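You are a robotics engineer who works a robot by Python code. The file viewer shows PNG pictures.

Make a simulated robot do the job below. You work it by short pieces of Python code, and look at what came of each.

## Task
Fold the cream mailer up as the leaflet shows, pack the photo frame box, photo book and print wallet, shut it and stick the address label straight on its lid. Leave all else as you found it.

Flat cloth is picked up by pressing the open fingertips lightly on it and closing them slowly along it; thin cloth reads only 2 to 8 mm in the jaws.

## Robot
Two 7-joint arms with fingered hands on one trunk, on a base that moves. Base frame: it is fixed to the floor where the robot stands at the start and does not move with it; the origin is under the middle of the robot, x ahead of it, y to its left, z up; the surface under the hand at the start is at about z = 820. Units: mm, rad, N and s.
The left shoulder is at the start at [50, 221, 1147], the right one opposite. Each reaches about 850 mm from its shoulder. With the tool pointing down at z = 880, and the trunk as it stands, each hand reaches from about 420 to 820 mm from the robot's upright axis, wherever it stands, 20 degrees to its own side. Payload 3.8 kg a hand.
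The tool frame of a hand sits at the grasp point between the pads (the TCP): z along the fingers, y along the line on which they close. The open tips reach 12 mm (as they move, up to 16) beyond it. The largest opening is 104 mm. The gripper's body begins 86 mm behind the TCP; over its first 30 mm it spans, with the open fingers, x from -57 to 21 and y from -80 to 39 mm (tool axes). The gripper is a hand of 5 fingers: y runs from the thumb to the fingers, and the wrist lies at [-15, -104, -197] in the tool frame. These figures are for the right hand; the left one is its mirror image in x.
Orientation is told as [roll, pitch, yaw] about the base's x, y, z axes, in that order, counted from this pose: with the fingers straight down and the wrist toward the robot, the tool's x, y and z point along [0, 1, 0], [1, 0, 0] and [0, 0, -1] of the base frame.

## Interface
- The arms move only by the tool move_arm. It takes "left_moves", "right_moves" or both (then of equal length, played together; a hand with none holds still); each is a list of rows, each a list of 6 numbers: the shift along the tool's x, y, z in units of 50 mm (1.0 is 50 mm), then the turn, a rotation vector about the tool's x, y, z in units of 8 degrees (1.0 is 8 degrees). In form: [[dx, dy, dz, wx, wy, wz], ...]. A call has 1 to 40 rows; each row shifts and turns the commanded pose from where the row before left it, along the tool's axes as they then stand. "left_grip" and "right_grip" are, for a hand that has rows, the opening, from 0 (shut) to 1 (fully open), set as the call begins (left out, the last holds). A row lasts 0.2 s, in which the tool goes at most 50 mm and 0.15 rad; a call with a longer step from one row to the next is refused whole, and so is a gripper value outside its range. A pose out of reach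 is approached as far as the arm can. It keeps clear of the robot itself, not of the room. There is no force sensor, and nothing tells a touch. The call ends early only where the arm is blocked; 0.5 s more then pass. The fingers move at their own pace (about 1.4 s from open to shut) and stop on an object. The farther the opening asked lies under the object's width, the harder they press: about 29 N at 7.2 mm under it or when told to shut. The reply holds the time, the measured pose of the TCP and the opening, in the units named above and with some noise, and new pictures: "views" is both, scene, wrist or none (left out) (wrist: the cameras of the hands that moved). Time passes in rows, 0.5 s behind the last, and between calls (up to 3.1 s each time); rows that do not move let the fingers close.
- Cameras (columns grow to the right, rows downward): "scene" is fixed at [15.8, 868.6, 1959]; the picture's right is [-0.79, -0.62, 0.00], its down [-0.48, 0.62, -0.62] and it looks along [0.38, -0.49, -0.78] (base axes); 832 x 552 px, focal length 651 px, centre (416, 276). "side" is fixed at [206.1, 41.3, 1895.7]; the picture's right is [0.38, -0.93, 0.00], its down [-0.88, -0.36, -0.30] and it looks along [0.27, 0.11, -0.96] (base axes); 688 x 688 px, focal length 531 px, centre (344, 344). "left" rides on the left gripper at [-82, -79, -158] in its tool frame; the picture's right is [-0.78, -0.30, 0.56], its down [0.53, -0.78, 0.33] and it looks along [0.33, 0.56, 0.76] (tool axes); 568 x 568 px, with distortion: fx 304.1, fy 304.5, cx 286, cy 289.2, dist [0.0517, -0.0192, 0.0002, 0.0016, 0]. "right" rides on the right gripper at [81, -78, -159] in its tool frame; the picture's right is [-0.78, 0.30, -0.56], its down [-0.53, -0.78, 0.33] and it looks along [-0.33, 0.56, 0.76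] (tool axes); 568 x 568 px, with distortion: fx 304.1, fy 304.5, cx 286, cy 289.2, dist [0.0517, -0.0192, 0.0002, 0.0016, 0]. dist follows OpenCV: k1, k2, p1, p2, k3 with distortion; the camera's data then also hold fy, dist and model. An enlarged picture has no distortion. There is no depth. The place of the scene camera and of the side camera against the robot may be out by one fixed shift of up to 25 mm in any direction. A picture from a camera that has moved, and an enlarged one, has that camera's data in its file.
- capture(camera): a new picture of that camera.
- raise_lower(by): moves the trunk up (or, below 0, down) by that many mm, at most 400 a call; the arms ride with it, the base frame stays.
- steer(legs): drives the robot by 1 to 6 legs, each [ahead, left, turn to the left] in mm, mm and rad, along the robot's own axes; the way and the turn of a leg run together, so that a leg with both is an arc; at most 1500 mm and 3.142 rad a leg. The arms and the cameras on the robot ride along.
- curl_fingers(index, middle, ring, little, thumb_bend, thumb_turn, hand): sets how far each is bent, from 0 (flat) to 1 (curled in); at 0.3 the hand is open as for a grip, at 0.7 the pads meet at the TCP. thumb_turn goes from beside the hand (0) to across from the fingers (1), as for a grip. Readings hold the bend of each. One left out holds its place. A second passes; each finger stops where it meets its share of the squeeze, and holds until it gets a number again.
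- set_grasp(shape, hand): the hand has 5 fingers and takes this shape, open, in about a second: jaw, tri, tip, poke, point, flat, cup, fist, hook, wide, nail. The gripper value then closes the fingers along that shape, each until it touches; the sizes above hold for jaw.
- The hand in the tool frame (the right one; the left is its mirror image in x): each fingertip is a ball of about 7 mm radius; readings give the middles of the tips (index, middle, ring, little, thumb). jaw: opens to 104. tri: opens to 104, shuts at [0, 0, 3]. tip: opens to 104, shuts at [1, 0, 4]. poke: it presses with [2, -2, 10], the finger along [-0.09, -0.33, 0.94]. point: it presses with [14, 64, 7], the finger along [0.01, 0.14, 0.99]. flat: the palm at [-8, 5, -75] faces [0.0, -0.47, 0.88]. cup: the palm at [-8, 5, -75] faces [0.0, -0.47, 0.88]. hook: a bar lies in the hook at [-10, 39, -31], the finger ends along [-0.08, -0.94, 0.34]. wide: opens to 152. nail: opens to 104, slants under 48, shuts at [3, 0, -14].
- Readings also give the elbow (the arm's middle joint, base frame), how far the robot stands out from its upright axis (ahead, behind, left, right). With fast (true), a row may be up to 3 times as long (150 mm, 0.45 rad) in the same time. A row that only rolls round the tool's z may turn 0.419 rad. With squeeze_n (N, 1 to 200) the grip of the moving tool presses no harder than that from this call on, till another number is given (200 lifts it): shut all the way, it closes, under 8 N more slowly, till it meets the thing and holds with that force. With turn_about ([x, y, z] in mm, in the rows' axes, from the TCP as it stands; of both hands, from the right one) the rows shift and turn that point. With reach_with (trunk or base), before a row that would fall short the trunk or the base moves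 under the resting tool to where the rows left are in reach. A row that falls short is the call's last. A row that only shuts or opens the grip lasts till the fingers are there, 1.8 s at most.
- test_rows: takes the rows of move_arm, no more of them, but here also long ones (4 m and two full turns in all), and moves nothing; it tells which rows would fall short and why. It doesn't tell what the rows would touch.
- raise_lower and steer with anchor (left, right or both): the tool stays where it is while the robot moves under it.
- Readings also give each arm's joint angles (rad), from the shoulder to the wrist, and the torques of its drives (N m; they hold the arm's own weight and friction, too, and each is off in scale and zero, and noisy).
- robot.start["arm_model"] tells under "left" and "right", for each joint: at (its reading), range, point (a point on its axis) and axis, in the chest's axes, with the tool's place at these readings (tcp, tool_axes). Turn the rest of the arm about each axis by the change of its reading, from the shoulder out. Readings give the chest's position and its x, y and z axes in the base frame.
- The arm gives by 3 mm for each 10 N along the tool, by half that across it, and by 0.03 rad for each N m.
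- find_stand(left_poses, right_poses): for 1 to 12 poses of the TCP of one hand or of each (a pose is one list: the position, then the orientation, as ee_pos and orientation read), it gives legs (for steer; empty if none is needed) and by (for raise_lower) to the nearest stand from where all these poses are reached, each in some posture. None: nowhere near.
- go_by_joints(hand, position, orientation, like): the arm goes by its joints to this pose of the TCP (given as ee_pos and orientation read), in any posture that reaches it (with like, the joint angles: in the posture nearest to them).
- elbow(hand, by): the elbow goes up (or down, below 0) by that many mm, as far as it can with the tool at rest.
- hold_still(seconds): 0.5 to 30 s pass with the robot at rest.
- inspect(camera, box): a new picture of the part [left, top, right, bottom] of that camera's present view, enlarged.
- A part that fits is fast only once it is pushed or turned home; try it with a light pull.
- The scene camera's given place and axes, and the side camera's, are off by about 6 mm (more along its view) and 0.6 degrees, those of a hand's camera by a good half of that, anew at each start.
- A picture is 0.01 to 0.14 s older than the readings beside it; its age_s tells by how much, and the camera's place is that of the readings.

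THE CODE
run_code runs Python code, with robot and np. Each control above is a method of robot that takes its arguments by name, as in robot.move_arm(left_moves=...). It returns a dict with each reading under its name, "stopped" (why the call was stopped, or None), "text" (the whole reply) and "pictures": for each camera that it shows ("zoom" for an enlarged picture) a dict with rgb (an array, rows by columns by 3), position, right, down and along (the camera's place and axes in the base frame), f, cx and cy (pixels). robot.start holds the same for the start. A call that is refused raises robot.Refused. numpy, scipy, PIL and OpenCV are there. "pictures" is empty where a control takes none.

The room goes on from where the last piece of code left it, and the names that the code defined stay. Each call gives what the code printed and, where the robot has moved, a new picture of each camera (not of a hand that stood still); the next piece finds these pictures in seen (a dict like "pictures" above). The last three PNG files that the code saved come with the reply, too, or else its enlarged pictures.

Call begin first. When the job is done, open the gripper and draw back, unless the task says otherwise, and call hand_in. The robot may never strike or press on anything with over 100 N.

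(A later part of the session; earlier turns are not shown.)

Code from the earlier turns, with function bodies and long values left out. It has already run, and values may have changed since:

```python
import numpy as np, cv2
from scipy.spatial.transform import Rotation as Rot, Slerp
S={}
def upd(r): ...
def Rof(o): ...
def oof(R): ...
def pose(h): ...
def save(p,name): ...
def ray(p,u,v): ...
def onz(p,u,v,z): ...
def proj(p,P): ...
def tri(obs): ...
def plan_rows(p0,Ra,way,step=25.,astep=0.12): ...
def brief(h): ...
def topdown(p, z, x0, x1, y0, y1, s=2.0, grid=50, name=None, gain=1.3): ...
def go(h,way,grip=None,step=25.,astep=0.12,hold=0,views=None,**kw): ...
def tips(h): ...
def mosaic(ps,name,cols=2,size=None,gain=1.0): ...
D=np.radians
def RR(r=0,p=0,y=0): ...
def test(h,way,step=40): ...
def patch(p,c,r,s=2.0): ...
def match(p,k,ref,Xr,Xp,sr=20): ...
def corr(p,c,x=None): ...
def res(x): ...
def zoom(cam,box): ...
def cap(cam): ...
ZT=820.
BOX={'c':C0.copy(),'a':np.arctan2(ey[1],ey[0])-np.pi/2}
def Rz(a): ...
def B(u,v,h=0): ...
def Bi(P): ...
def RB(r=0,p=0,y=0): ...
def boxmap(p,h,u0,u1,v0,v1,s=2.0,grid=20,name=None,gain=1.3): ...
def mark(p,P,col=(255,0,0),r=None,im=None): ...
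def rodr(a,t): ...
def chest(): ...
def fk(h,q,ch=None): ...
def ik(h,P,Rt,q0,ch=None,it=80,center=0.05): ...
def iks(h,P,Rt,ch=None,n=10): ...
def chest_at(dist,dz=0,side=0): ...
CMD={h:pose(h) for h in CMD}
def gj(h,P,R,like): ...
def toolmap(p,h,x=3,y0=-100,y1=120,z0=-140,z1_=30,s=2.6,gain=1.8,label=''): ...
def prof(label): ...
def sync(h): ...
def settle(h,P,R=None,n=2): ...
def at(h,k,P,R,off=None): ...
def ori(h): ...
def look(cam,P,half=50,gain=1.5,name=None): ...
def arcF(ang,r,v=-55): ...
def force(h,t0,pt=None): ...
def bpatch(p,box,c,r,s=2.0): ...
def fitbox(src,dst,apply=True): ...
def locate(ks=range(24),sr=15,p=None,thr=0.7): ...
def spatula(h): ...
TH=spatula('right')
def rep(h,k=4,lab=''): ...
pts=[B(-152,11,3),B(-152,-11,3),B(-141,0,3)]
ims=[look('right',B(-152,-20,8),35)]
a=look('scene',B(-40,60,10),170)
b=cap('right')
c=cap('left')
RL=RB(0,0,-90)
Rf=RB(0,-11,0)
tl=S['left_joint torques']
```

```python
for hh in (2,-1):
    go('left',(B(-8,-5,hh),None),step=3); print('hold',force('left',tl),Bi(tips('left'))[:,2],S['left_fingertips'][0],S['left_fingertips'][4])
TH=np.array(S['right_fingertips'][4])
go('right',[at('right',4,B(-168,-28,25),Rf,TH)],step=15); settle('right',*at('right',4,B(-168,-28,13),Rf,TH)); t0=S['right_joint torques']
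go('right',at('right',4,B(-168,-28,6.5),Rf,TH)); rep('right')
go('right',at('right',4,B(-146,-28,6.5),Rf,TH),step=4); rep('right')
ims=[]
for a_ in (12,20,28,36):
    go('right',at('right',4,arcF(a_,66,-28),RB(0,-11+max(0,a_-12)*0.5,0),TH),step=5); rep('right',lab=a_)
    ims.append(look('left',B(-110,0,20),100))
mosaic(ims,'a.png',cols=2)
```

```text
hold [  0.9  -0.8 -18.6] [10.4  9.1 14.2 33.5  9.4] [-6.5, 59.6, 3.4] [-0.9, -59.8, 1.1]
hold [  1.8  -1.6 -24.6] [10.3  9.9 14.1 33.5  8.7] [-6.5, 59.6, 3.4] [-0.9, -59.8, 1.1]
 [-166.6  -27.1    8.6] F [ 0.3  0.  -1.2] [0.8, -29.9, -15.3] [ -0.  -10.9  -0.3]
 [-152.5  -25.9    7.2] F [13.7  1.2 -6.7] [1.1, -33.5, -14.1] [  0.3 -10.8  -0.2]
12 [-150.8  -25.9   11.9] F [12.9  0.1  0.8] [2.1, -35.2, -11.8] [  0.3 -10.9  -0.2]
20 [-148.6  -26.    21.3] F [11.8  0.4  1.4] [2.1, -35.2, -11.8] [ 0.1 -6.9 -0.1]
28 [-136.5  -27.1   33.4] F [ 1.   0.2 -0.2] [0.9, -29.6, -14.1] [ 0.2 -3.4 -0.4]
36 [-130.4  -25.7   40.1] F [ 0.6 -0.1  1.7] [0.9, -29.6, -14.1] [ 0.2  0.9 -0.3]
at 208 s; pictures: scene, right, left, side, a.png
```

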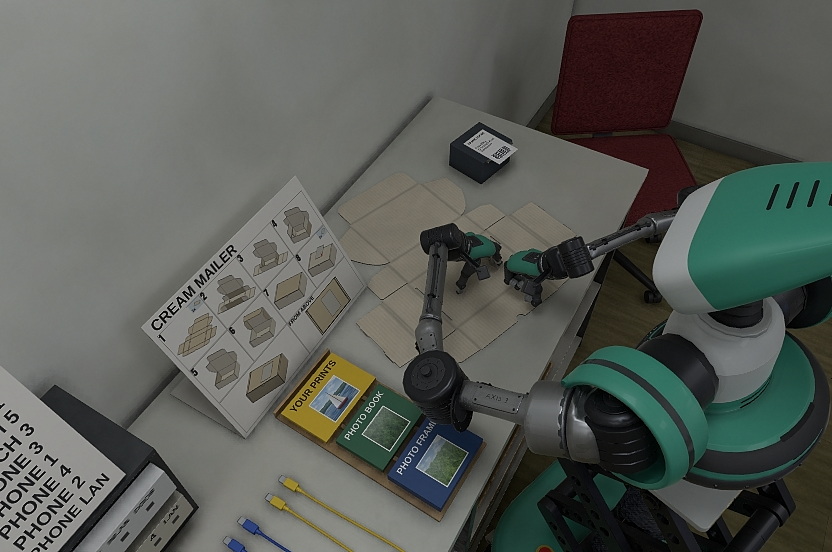

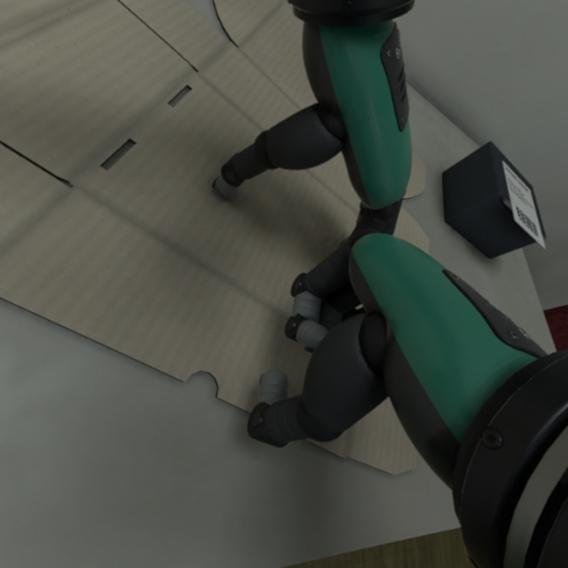

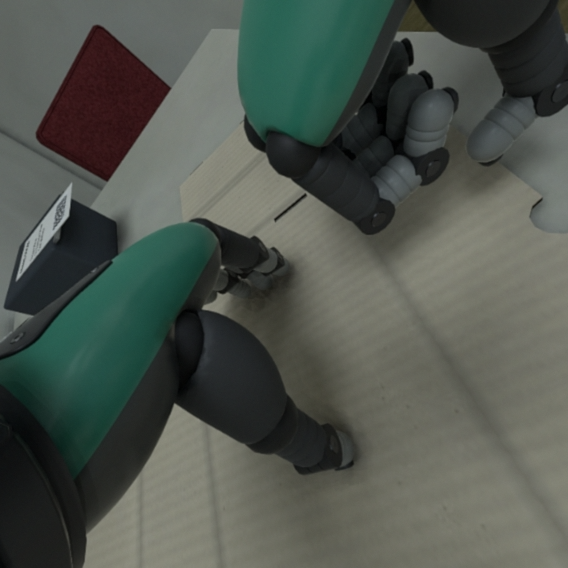

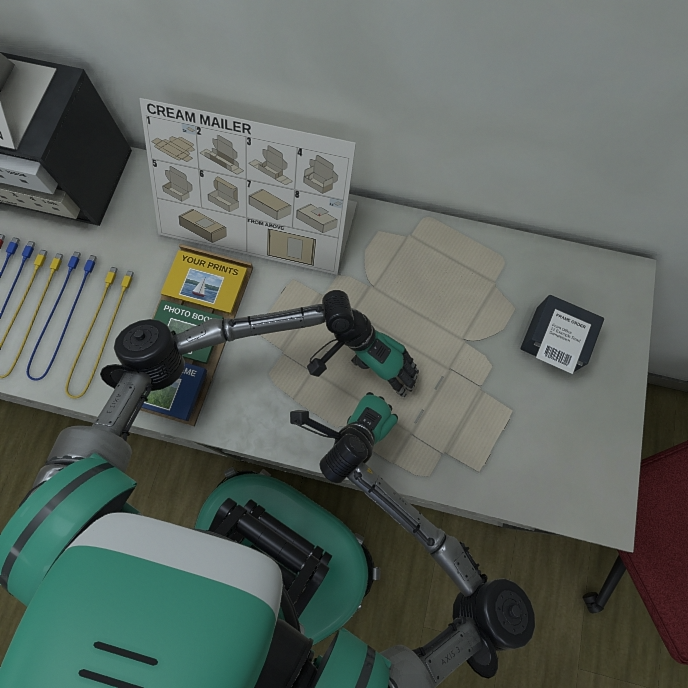

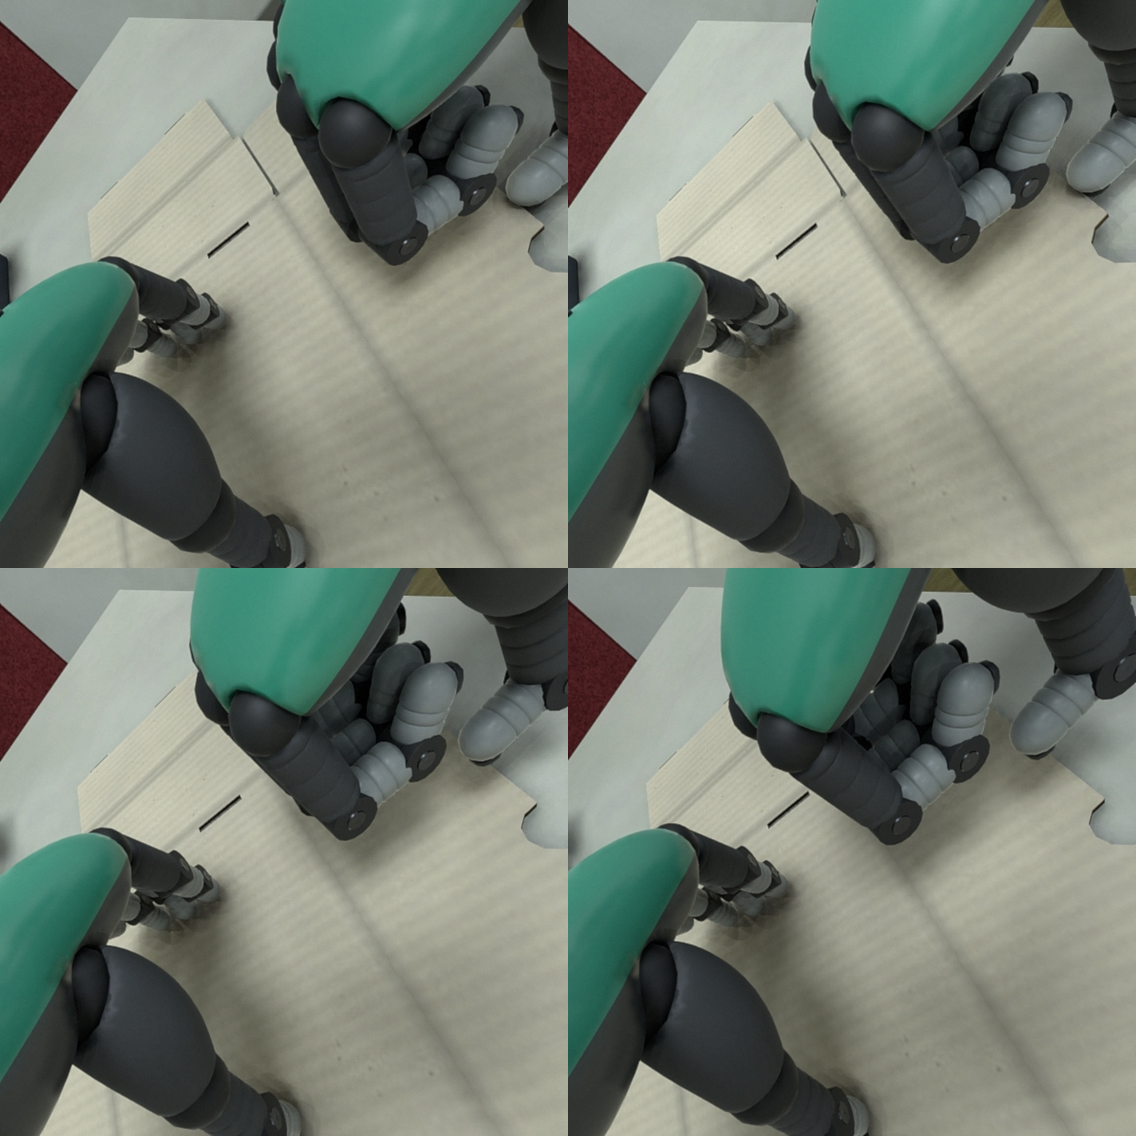

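```python
go('right',[at('right',4,B(-175,-70,90),Rf,TH)],step=15)
p=locate(ks=[0,1,2,3,5,7,9,10,11,12,13,14,15,16,19,20,22])
def crease_pts(ang,pts):  # pts: (r,v) on the front wall's inner face
    return [B(-79-r*np.cos(D(ang)),v,3+r*np.sin(D(ang))) for r,v in pts]
ims=[]
for cam,half in (('right',40),('left',40),('scene',40)):
    z=look(cam,B(-148,0,8),half); im=None
    for ang,col in ((0,(255,0,0)),(5,(0,255,0)),(10,(0,0,255))): im=mark(z,crease_pts(ang,[(73,11),(73,-11)]),col,im=im)
    ims.append(im[:552,:568] if cam!='scene' else im[:,132:700])
mosaic(ims,'a.png',cols=3)
```

```text
locate n 12 shift [ 7.5 -1.1] turn 0.03 res 0.5 -> [494.1  78.5] -10.86
at 213 s; pictures: scene, right, side, a.png
```

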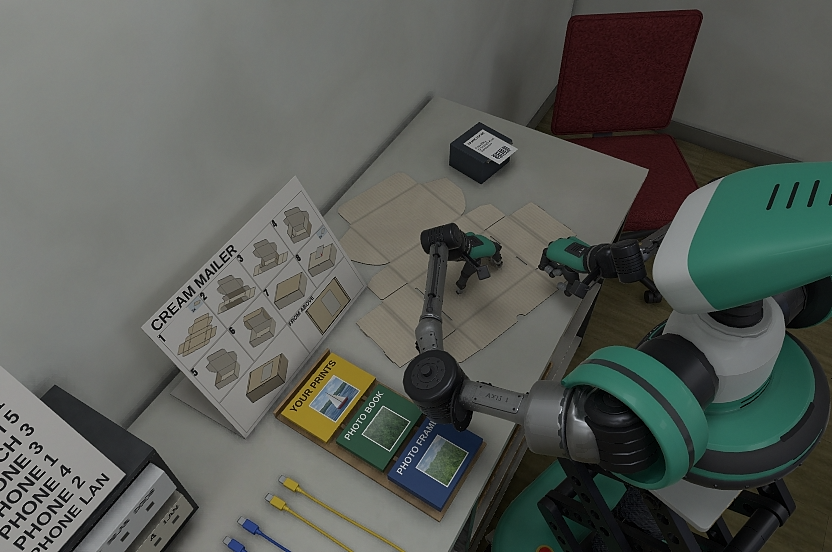

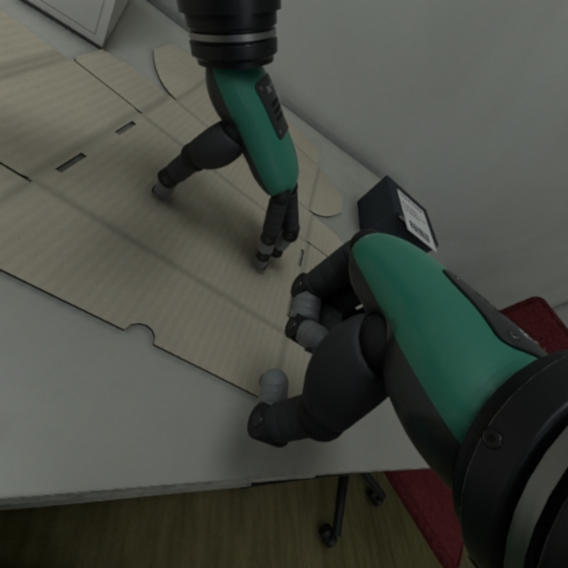

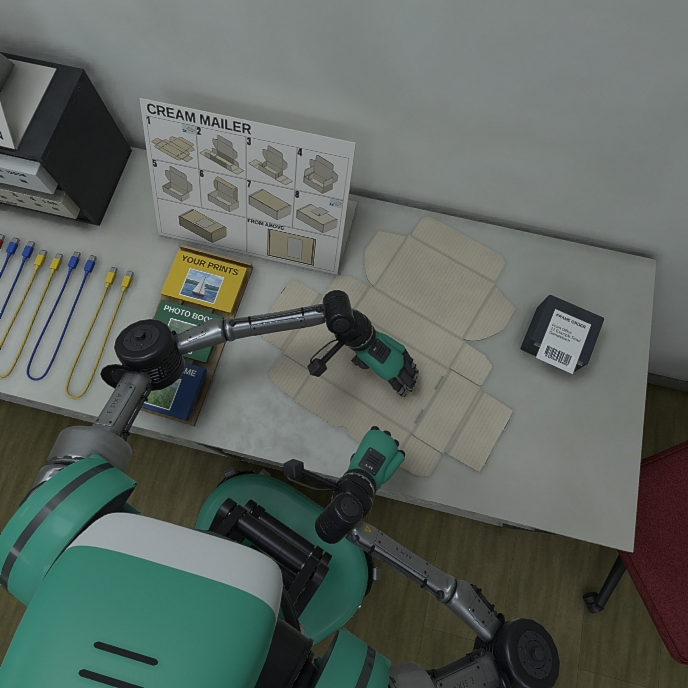

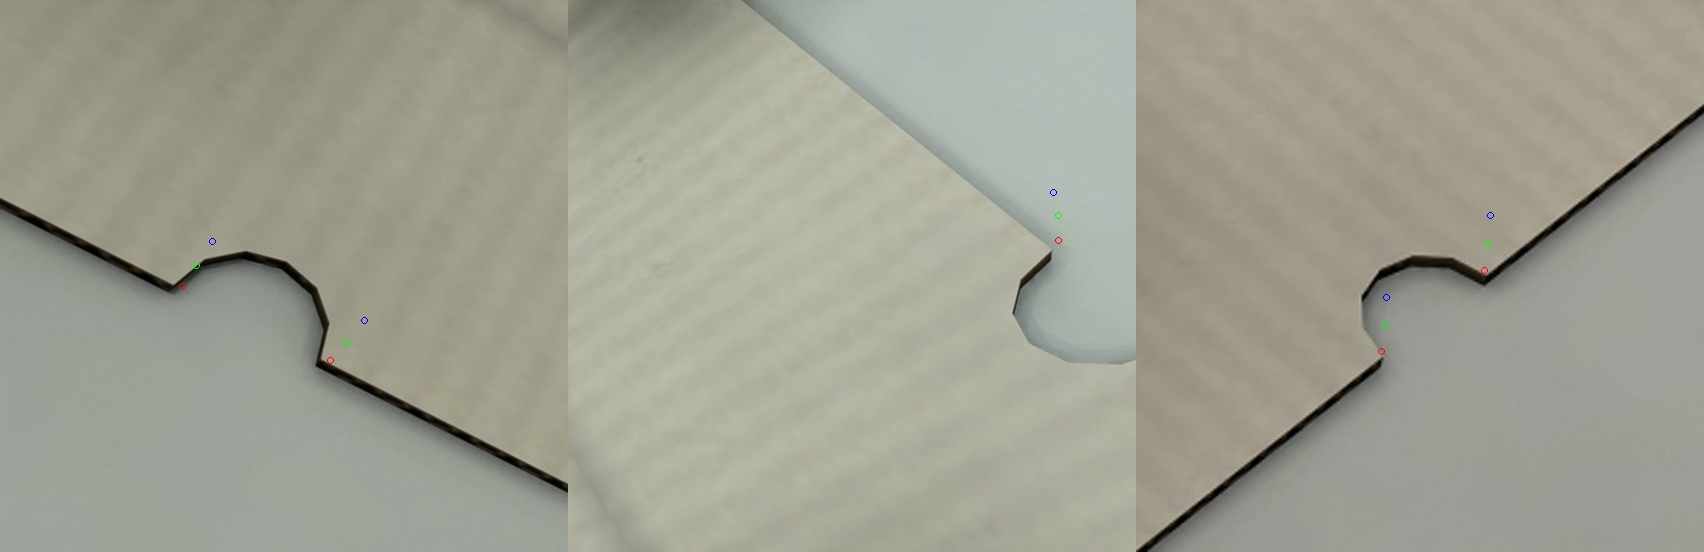

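```python
go('left',[(B(-8,-5,40),None),(B(-30,150,200),RB(0,0,-45)),(B(-60,330,230),RB(0,0,-10))],step=25)
go('right',[(B(-120,-120,150),RB()),(B(-60,-330,230),RB(0,0,10))],step=25)
upd(robot.set_grasp(shape='point',hand='left')); upd(robot.set_grasp(shape='point',hand='right')); upd(robot.hold_still(seconds=1.5))
p=locate()
boxmap(cap('side'),0,-380,460,-450,520,1.3,name='a.png',grid=50)
print(S['left_fingertips'],S['right_fingertips'])
```

```text
locate n 23 shift [ 0. -0.] turn 0.01 res 0.4 -> [494.1  78.5] -10.85
[[-12.8, 63.1, 0.1], [10.3, -7.6, -58.0], [25.0, -10.2, -62.3], [37.3, -9.8, -66.7], [-17.8, 30.3, -27.4]] [[13.9, 63.3, -0.2], [-10.2, -6.8, -57.6], [-25.6, -8.3, -61.9], [-37.0, -9.9, -67.1], [16.9, 31.1, -26.3]]
at 228 s; pictures: scene, right, left, side, a.png
```

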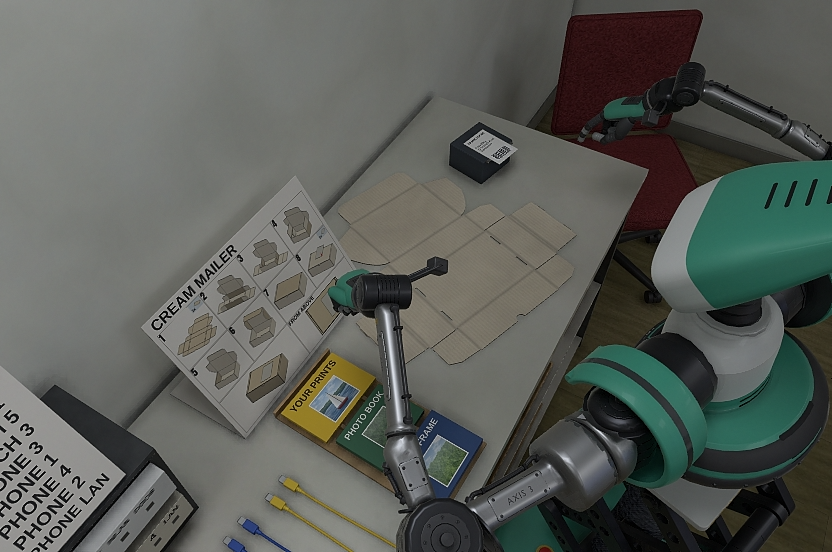

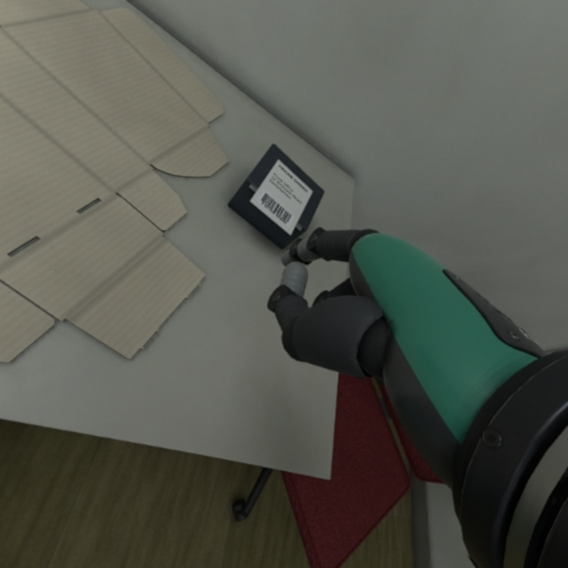

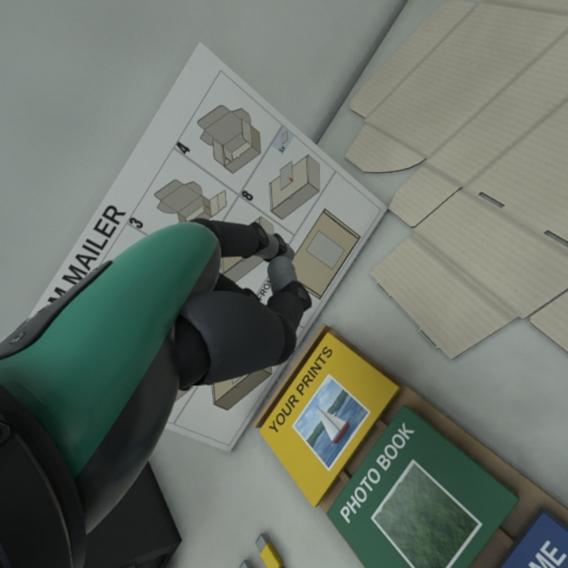

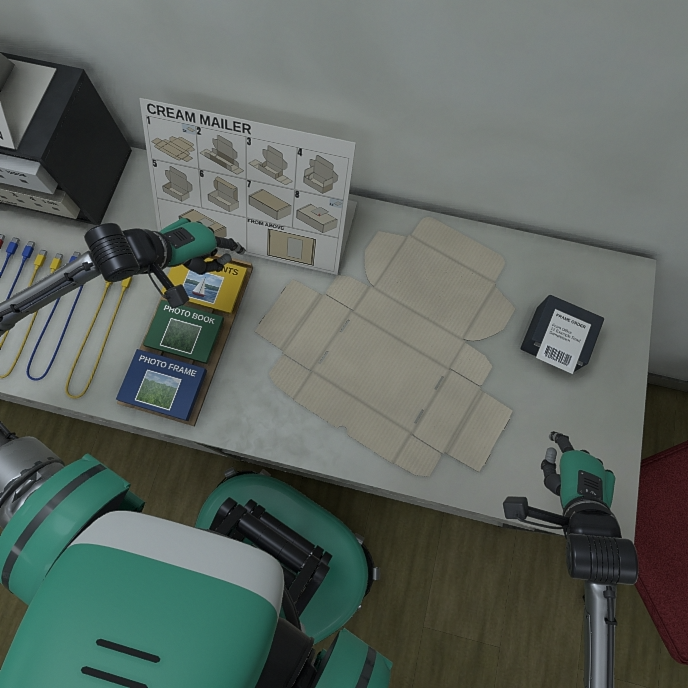

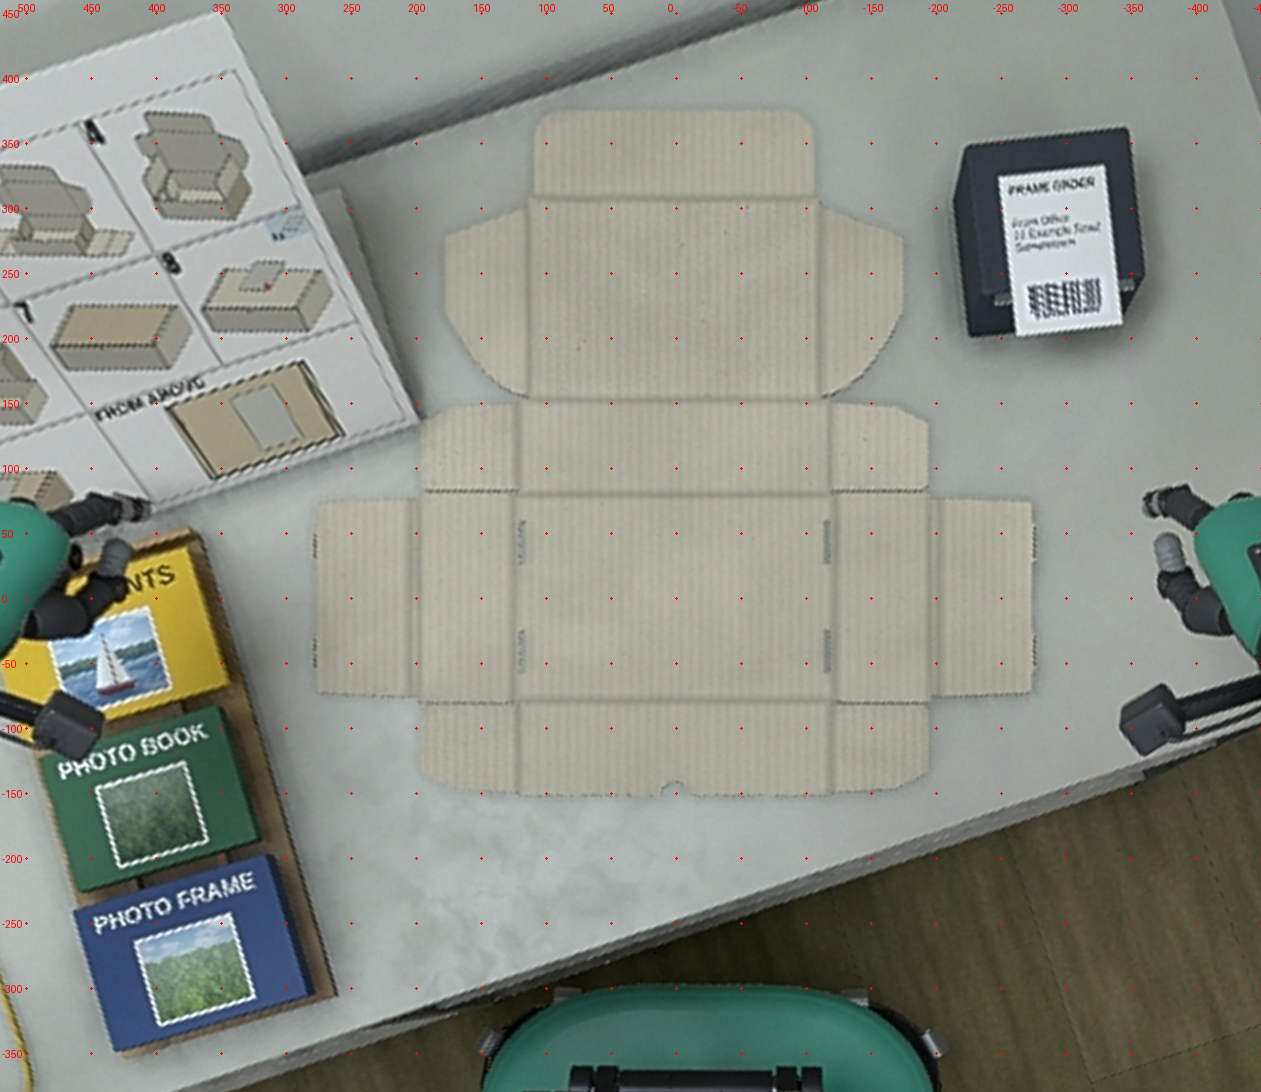

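```python
def go2(wl,wr,step=25.,astep=0.12,gl=None,gr=None,hold=0,**kw):
    if isinstance(wl,tuple): wl=[wl]
    if isinstance(wr,tuple): wr=[wr]
    cur={h:CMD[h] for h in CMD}; rows={'left':[],'right':[]}
    for a,b in zip(wl,wr):
        tg={'left':a,'right':b}; n=1
        for h in tg:
            p,R=cur[h]; R1=R if tg[h][1] is None else tg[h][1]; tg[h]=(np.array(tg[h][0],float),R1)
            n=max(n,int(np.ceil(max(np.linalg.norm(tg[h][0]-p)/step,Rot.from_matrix(R.T@R1).magnitude()/astep)-1e-6)))
        for h in tg:
            p,R=cur[h]; p1,R1=tg[h]; rv=Rot.from_matrix(R.T@R1).as_rotvec()/n; dp=(p1-p)/n
            for i in range(n):
                rows[h].append(list(R.T@dp/50.)+list(rv/np.radians(8))); R=R@Rot.from_rotvec(rv).as_matrix()
            cur[h]=tg[h]
    for h in rows: rows[h]+=[[0]*6]*hold
    for i in range(0,len(rows['left']),40):
        a={}
        if gl is not None: a['left_grip']=gl
        if gr is not None: a['right_grip']=gr
        out=upd(robot.move_arm(left_moves=rows['left'][i:i+40],right_moves=rows['right'][i:i+40],**a,**kw))
        if out['stopped']:
            print('STOPPED',out['stopped'])
            for h in CMD: CMD[h]=pose(h)
            return out
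    CMD.update(cur); return out
Rl=RB(0,-8,-15); Rr=RB(0,-8,15)
IL=np.array(S['left_fingertips'][0]); IR=np.array(S['right_fingertips'][0])
def fl(u,v,h): return at('left',0,B(u,v,h),Rl,IL)
def fr(u,v,h): return at('right',0,B(u,v,h),Rr,IR)
print(test('left',[fl(60,228,100),fl(88,228,7),fl(-30,213,7)])[:150]); print(test('right',[fr(60,-228,100),fr(88,-228,7),fr(-30,-243,7)])[:150])
go2([fl(60,228,100),fl(88,228,25)],[fr(60,-228,100),fr(88,-228,25)])
settle('left',*fl(88,228,13)); settle('right',*fr(88,-228,13))
tl=S['left_joint torques']; t0=S['right_joint torques']
go2(fl(88,228,6.5),fr(88,-228,6.5),step=4)
print(Bi(tips('left'))[0],force('left',tl),Bi(tips('right'))[0],force('right',t0))
mosaic([look('left',B(80,228,5),50),look('right',B(80,-228,5),50)],'a.png')
```

```text
every row is in reach
left fingertips at the last pose, as now bent (base frame): [[506.0, 293.0, 827.0], [446.0, 348.0, 875.0], [450.0, 363.0, 879.0]
every row is in reach
right fingertips at the last pose, as now bent (base frame): [[419.0, -155.0, 827.0], [344.0, -184.0, 873.0], [342.0, -199.0, 87
[ 85.8 226.6   6.7] [-0.   0.  -1.1] [  87.  -226.6    7.4] [-1.1 -0.3  0.7]
at 234 s; pictures: scene, right, left, side, a.png
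```

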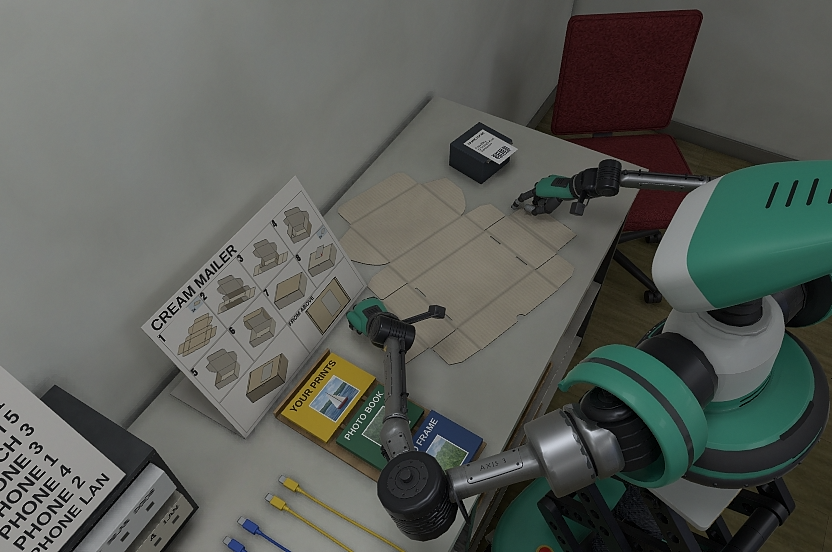

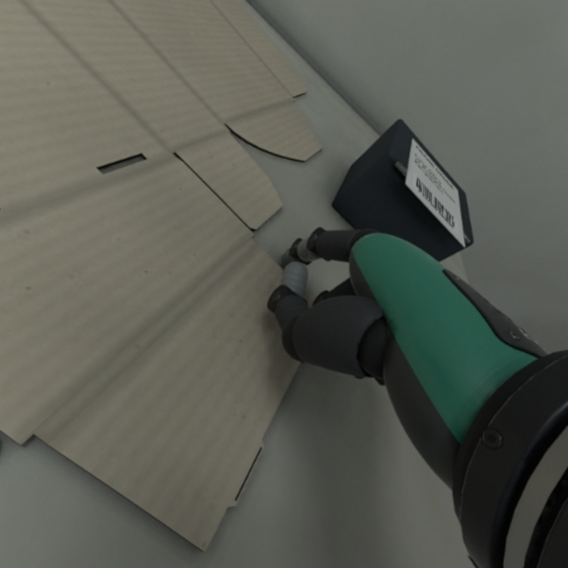

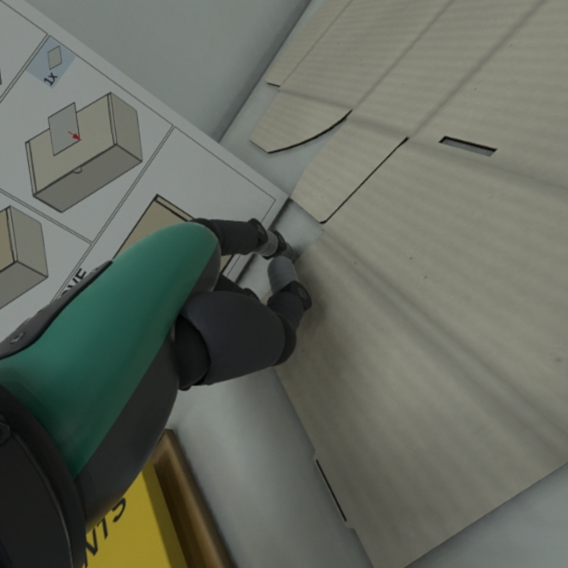

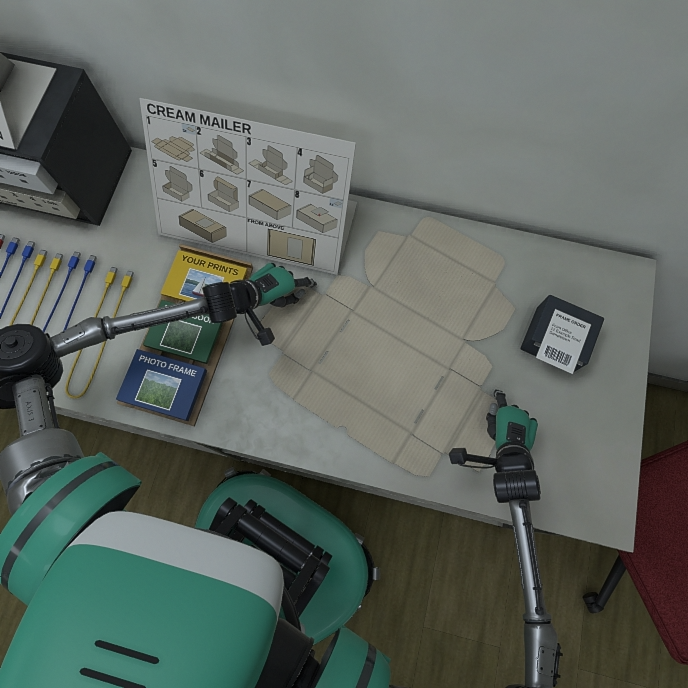

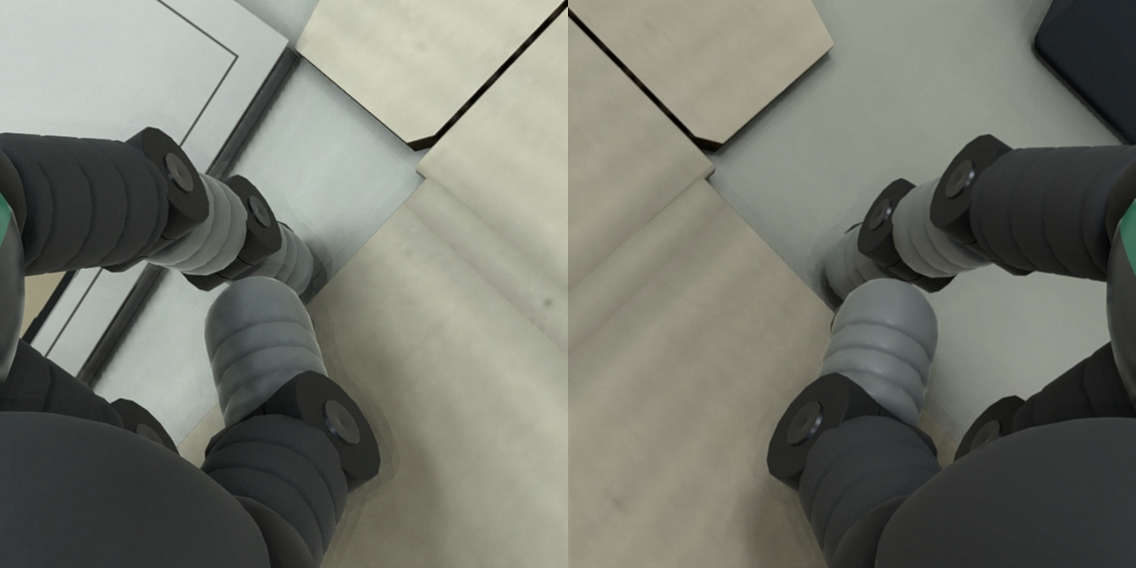

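```python
go2([fl(86,228,5.3),fl(40,222,5.3)],[fr(86,-228,5.3),fr(40,-234,5.3)],step=6)
print(Bi(tips('left'))[0],force('left',tl),Bi(tips('right'))[0],force('right',t0))
bc=dict(c=BOX['c'].copy(),a=BOX['a'])
BOX['c']=B(-40,-4)[:2]; p=locate(sr=20); bn=dict(BOX); BOX.update(bc)
if np.linalg.norm(bn['c']-B(-40,-4)[:2])<10 and np.linalg.norm(bn['c']-B(-40,-4)[:2])>0:
    go2([fl(-32,212,5.3),fl(-26,212,9),fl(-26,212,60)],[fr(-32,-244,5.3),fr(-26,-244,9),fr(-26,-244,60)],step=7)
    BOX['c']=B(-112,-12)[:2]; p=locate(sr=20)
boxmap(cap('side'),0,-280,460,-400,420,1.2,name='a.png',grid=50)
```

```text
[ 40.  221.3   4.2] [-1.7  0.6 -5.3] [  40.2 -232.5    6.7] [-1.5 -0.7 -1.7]
locate n 18 shift [-1.9  0.7] turn 0.51 res 0.4 -> [452.3  83.2] -10.34
locate n 19 shift [-2.3  0.4] turn 0.35 res 1.0 -> [379.7  88.6] -10.50
at 241 s; pictures: scene, right, left, side, a.png
```

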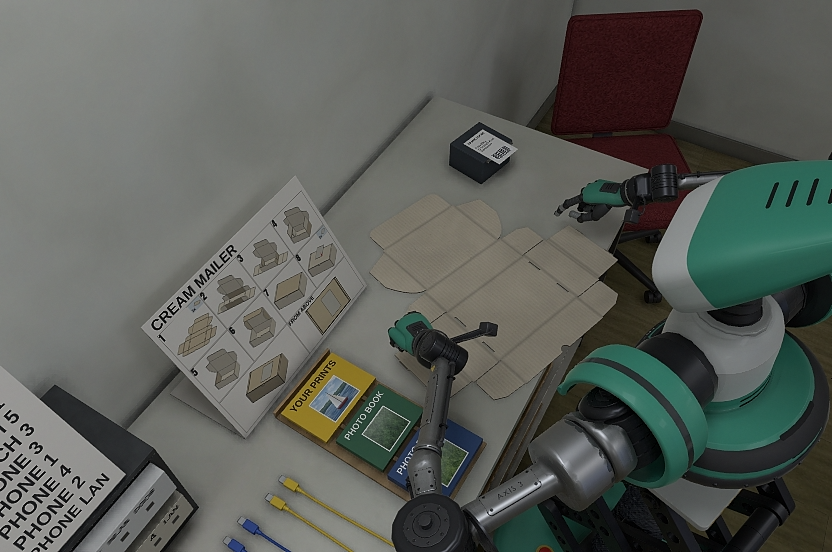

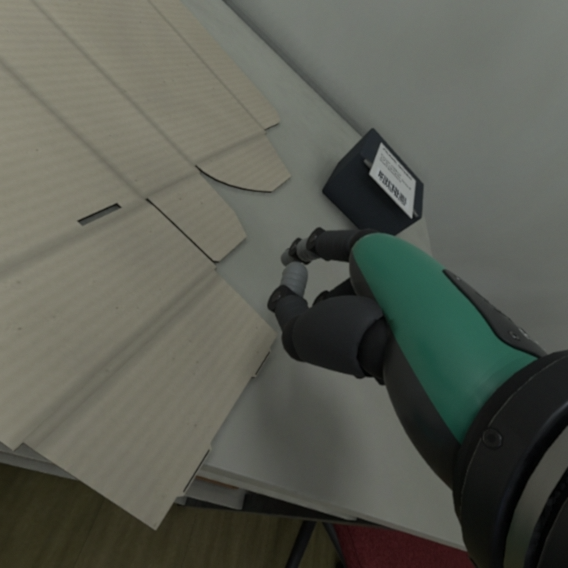

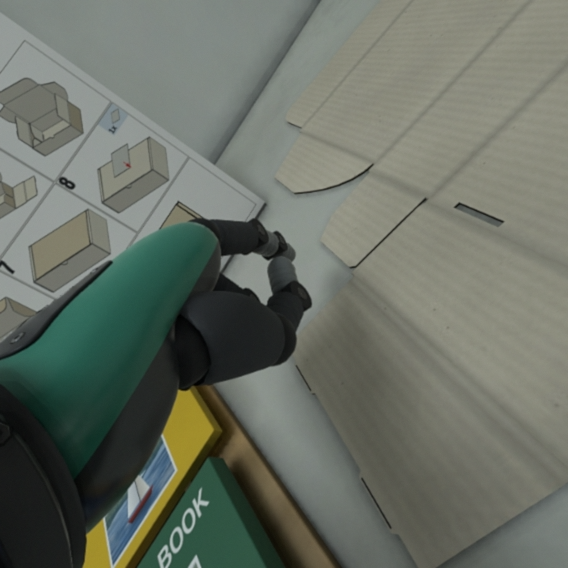

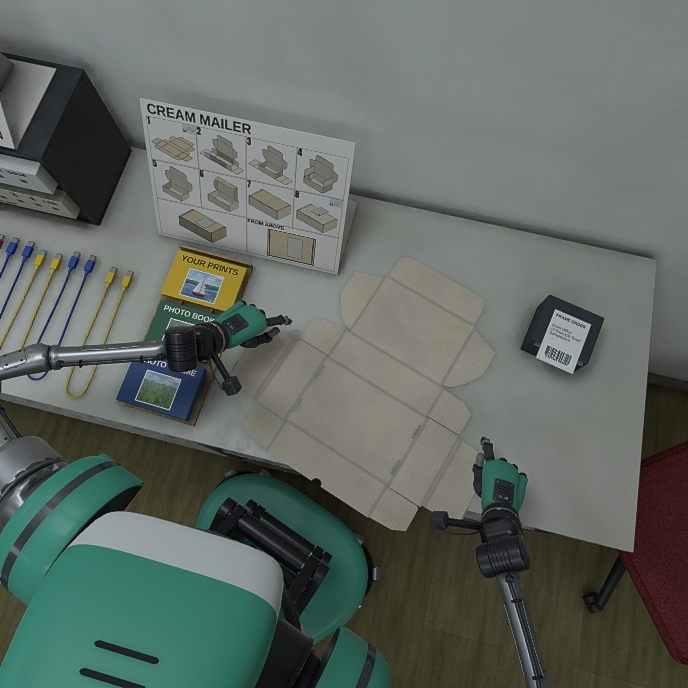

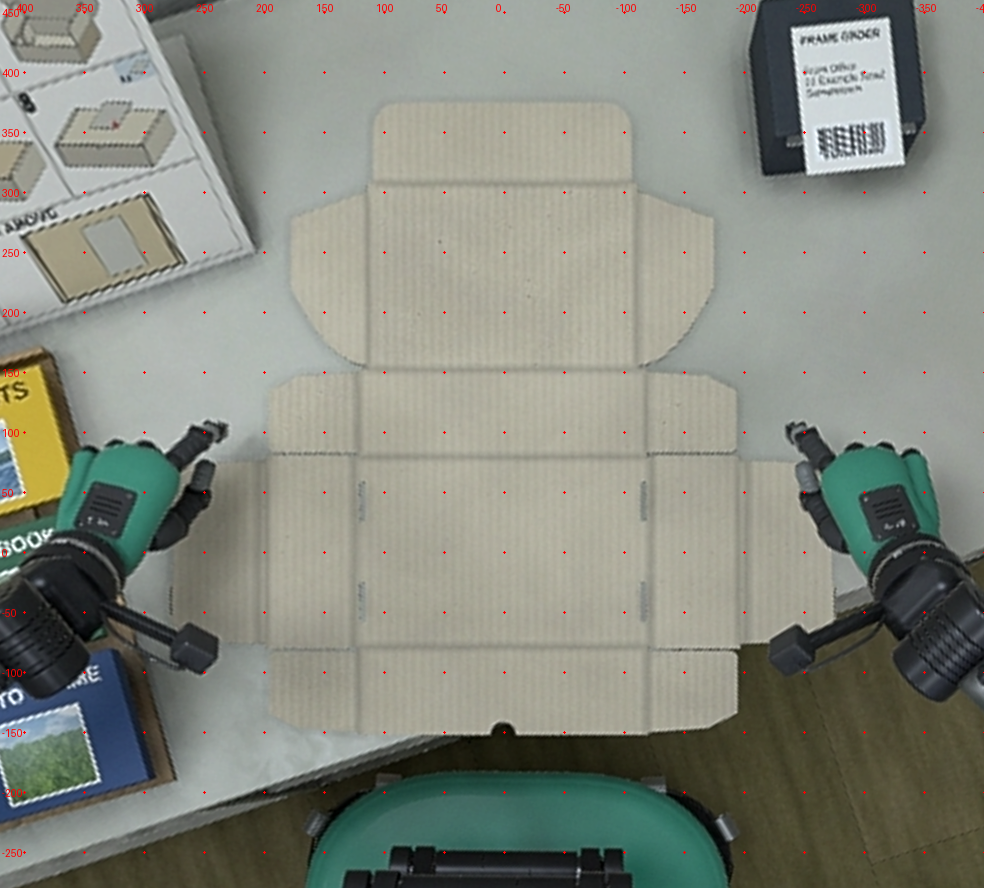

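```python
go2((B(40,270,200),RB(0,0,-30)),(B(40,-270,200),RB(0,0,20)))
r=upd(robot.steer(legs=[[-160,-20,0.012]])); print(r['stopped'],S['robot x, y, heading']); CMD={h:pose(h) for h in CMD}
print(Bi([S['robot x, y, heading'][0],S['robot x, y, heading'][1],0]))
upd(robot.set_grasp(shape='jaw',hand='left'))
TH=spatula('right')
RL=RB(0,0,-90); Rf=RB(0,-20,0)
def hold(h,P,R,N=25,hc=13.3,k=2.0):
    # lower from just above to a press of about N newtons
    P=np.array(P,float)
    go(h,(np.r_[P[:2],ZT+hc+15],R),step=20); settle(h,np.r_[P[:2],ZT+hc+4],R)
    tq=S[h+'_joint torques']; z=hc+4; f=0
    for i in range(6):
        z-= min(6,max(1,(N-f)/2.5))+(4 if i==0 else 0); go(h,(np.r_[P[:2],ZT+z],R),step=4); f=-force(h,tq)[2]
        if f>N-2 or z<hc-N/1.2: break
    print('hold',h,'cmd',round(z,1),force(h,tq),Bi(tips(h))[:,2]); return tq
go('left',[(B(5,42,150),RL)],step=30)
tl=hold('left',B(5,42),RL,30)
way=[at('right',4,B(-180,-100,120),Rf,TH),at('right',4,B(-180,-52,40),Rf,TH),at('right',4,B(-180,-52,-11),Rf,TH)]
def wallF(th,r,v,off=8.5): return B(-79-r*np.cos(D(th))-off*np.sin(D(th)),v,1.5+r*np.sin(D(th))-off*np.cos(D(th)))
t=test('right',way+[at('right',4,wallF(a_,61,-52),Rf,TH) for a_ in (0,45,90,120)]); print(t[:300])
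```

```text
None [-195.9, 196.3, -0.187]
[-585.6    1.  -820. ]
[[10.9, 95.9, -24.8], [-11.6, 105.5, -20.6], [-33.9, 96.4, -24.1], [-52.7, 76.4, -36.0], [1.3, -28.7, -14.7]]
hold left cmd -4.3 [  0.9  -6.4 -29.1] [10.5  9.2 14.3 33.2  9.9]
every row is in reach
right fingertips at the last pose, as now bent (base frame): [[429.0, 36.0, 932.0], [435.0, 13.0, 931.0], [422.0, -7.0, 931.0], [395.0, -22.0, 936.0], [315.0, 47.0, 880.0]]
at 265 s; pictures: scene, right, left, side
```

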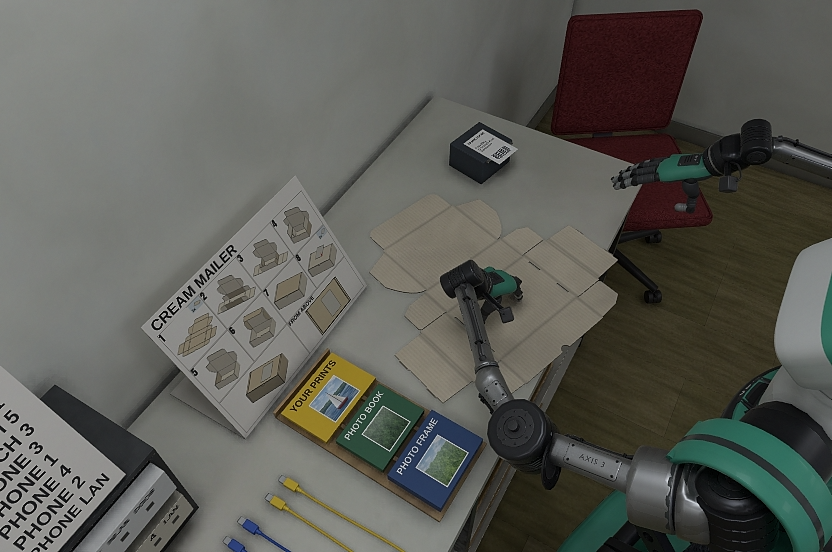

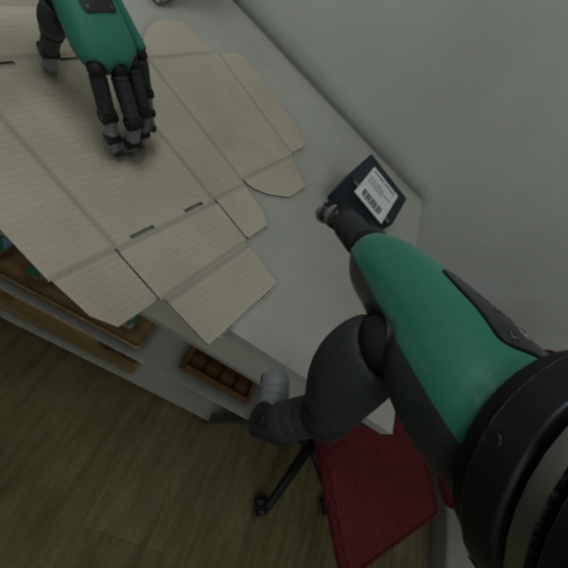

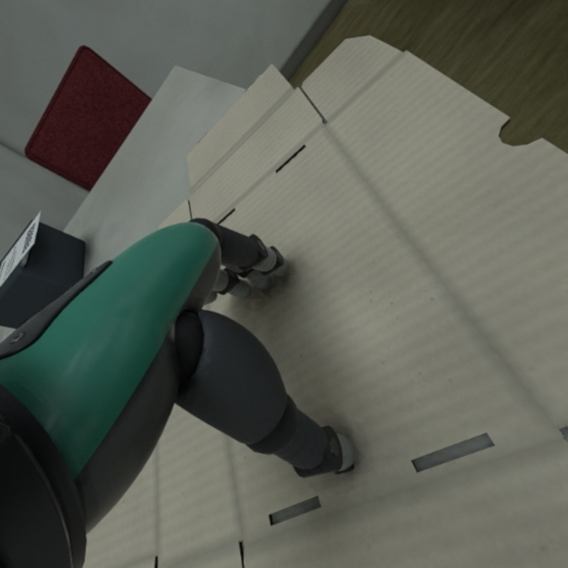

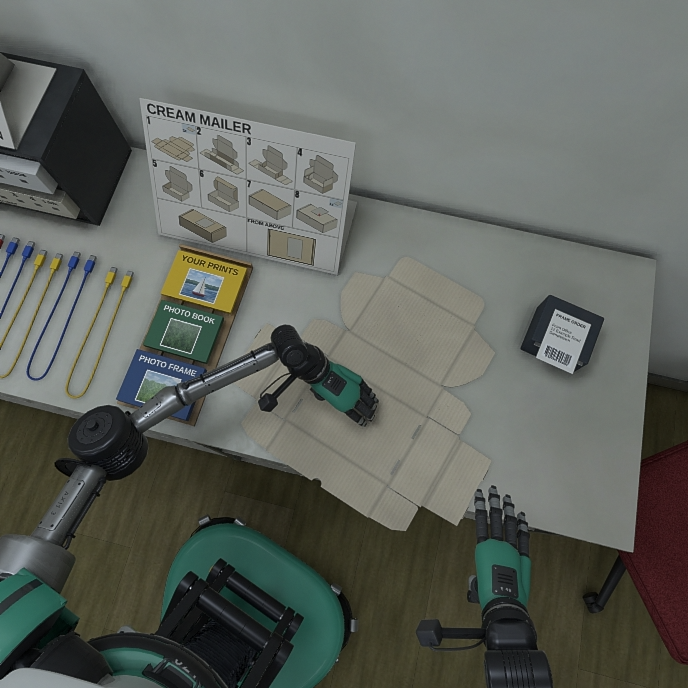

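```python
go('right',way,step=25); settle('right',*at('right',4,B(-175,-52,-12),Rf,TH))
go('right',at('right',4,B(-141,-52,-12),Rf,TH),step=8); t0=S['right_joint torques']; rep('right')
ims=[cap('right')]
for a_ in (5,15,25,35,47,60):
    go('right',at('right',4,wallF(a_,61,-52),Rf,TH),step=5); rep('right',lab=a_)
    if a_ in(15,35,60): ims.append(cap('right'))
print(force('left',tl),Bi(tips('left'))[[0,4]])
mosaic(ims,'a.png',cols=2,gain=1.4)
```

```text
[-144.5  -51.3  -14.2] F [0. 0. 0.] [1.3, -28.7, -14.7] [ -0.2 -19.6   0.1]
5 [-144.6  -49.7   -3. ] F [-0.1  0.3  0.7] [1.5, -29.9, -15.3] [ -0.1 -19.8  -0. ]
15 [-144.3  -50.8    6.5] F [ 0.6 -1.1  2.8] [1.5, -29.9, -15.3] [ -0.1 -19.8  -0. ]
25 [-141.9  -49.8   16.5] F [ 2.4 -0.   3.7] [1.1, -31.5, -13.9] [ -0.1 -19.9   0.1]
35 [-138.9  -49.2   23.6] F [3.3 1.4 4.2] [1.1, -31.5, -13.9] [ -0.  -19.9   0.1]
47 [-132.3  -51.6   36. ] F [3.6 1.1 4.5] [1.1, -31.5, -13.9] [ -0.1 -19.9   0.1]
60 [-122.9  -49.8   45.2] F [4.7 1.4 3.8] [1.1, -31.5, -13.9] [ -0.1 -19.9   0.1]
[ -0.6  -4.9 -29.5] [[  0.3 -17.7  10.7]
 [  5.8 101.3  10.2]]
at 282 s; pictures: scene, right, side, a.png
```

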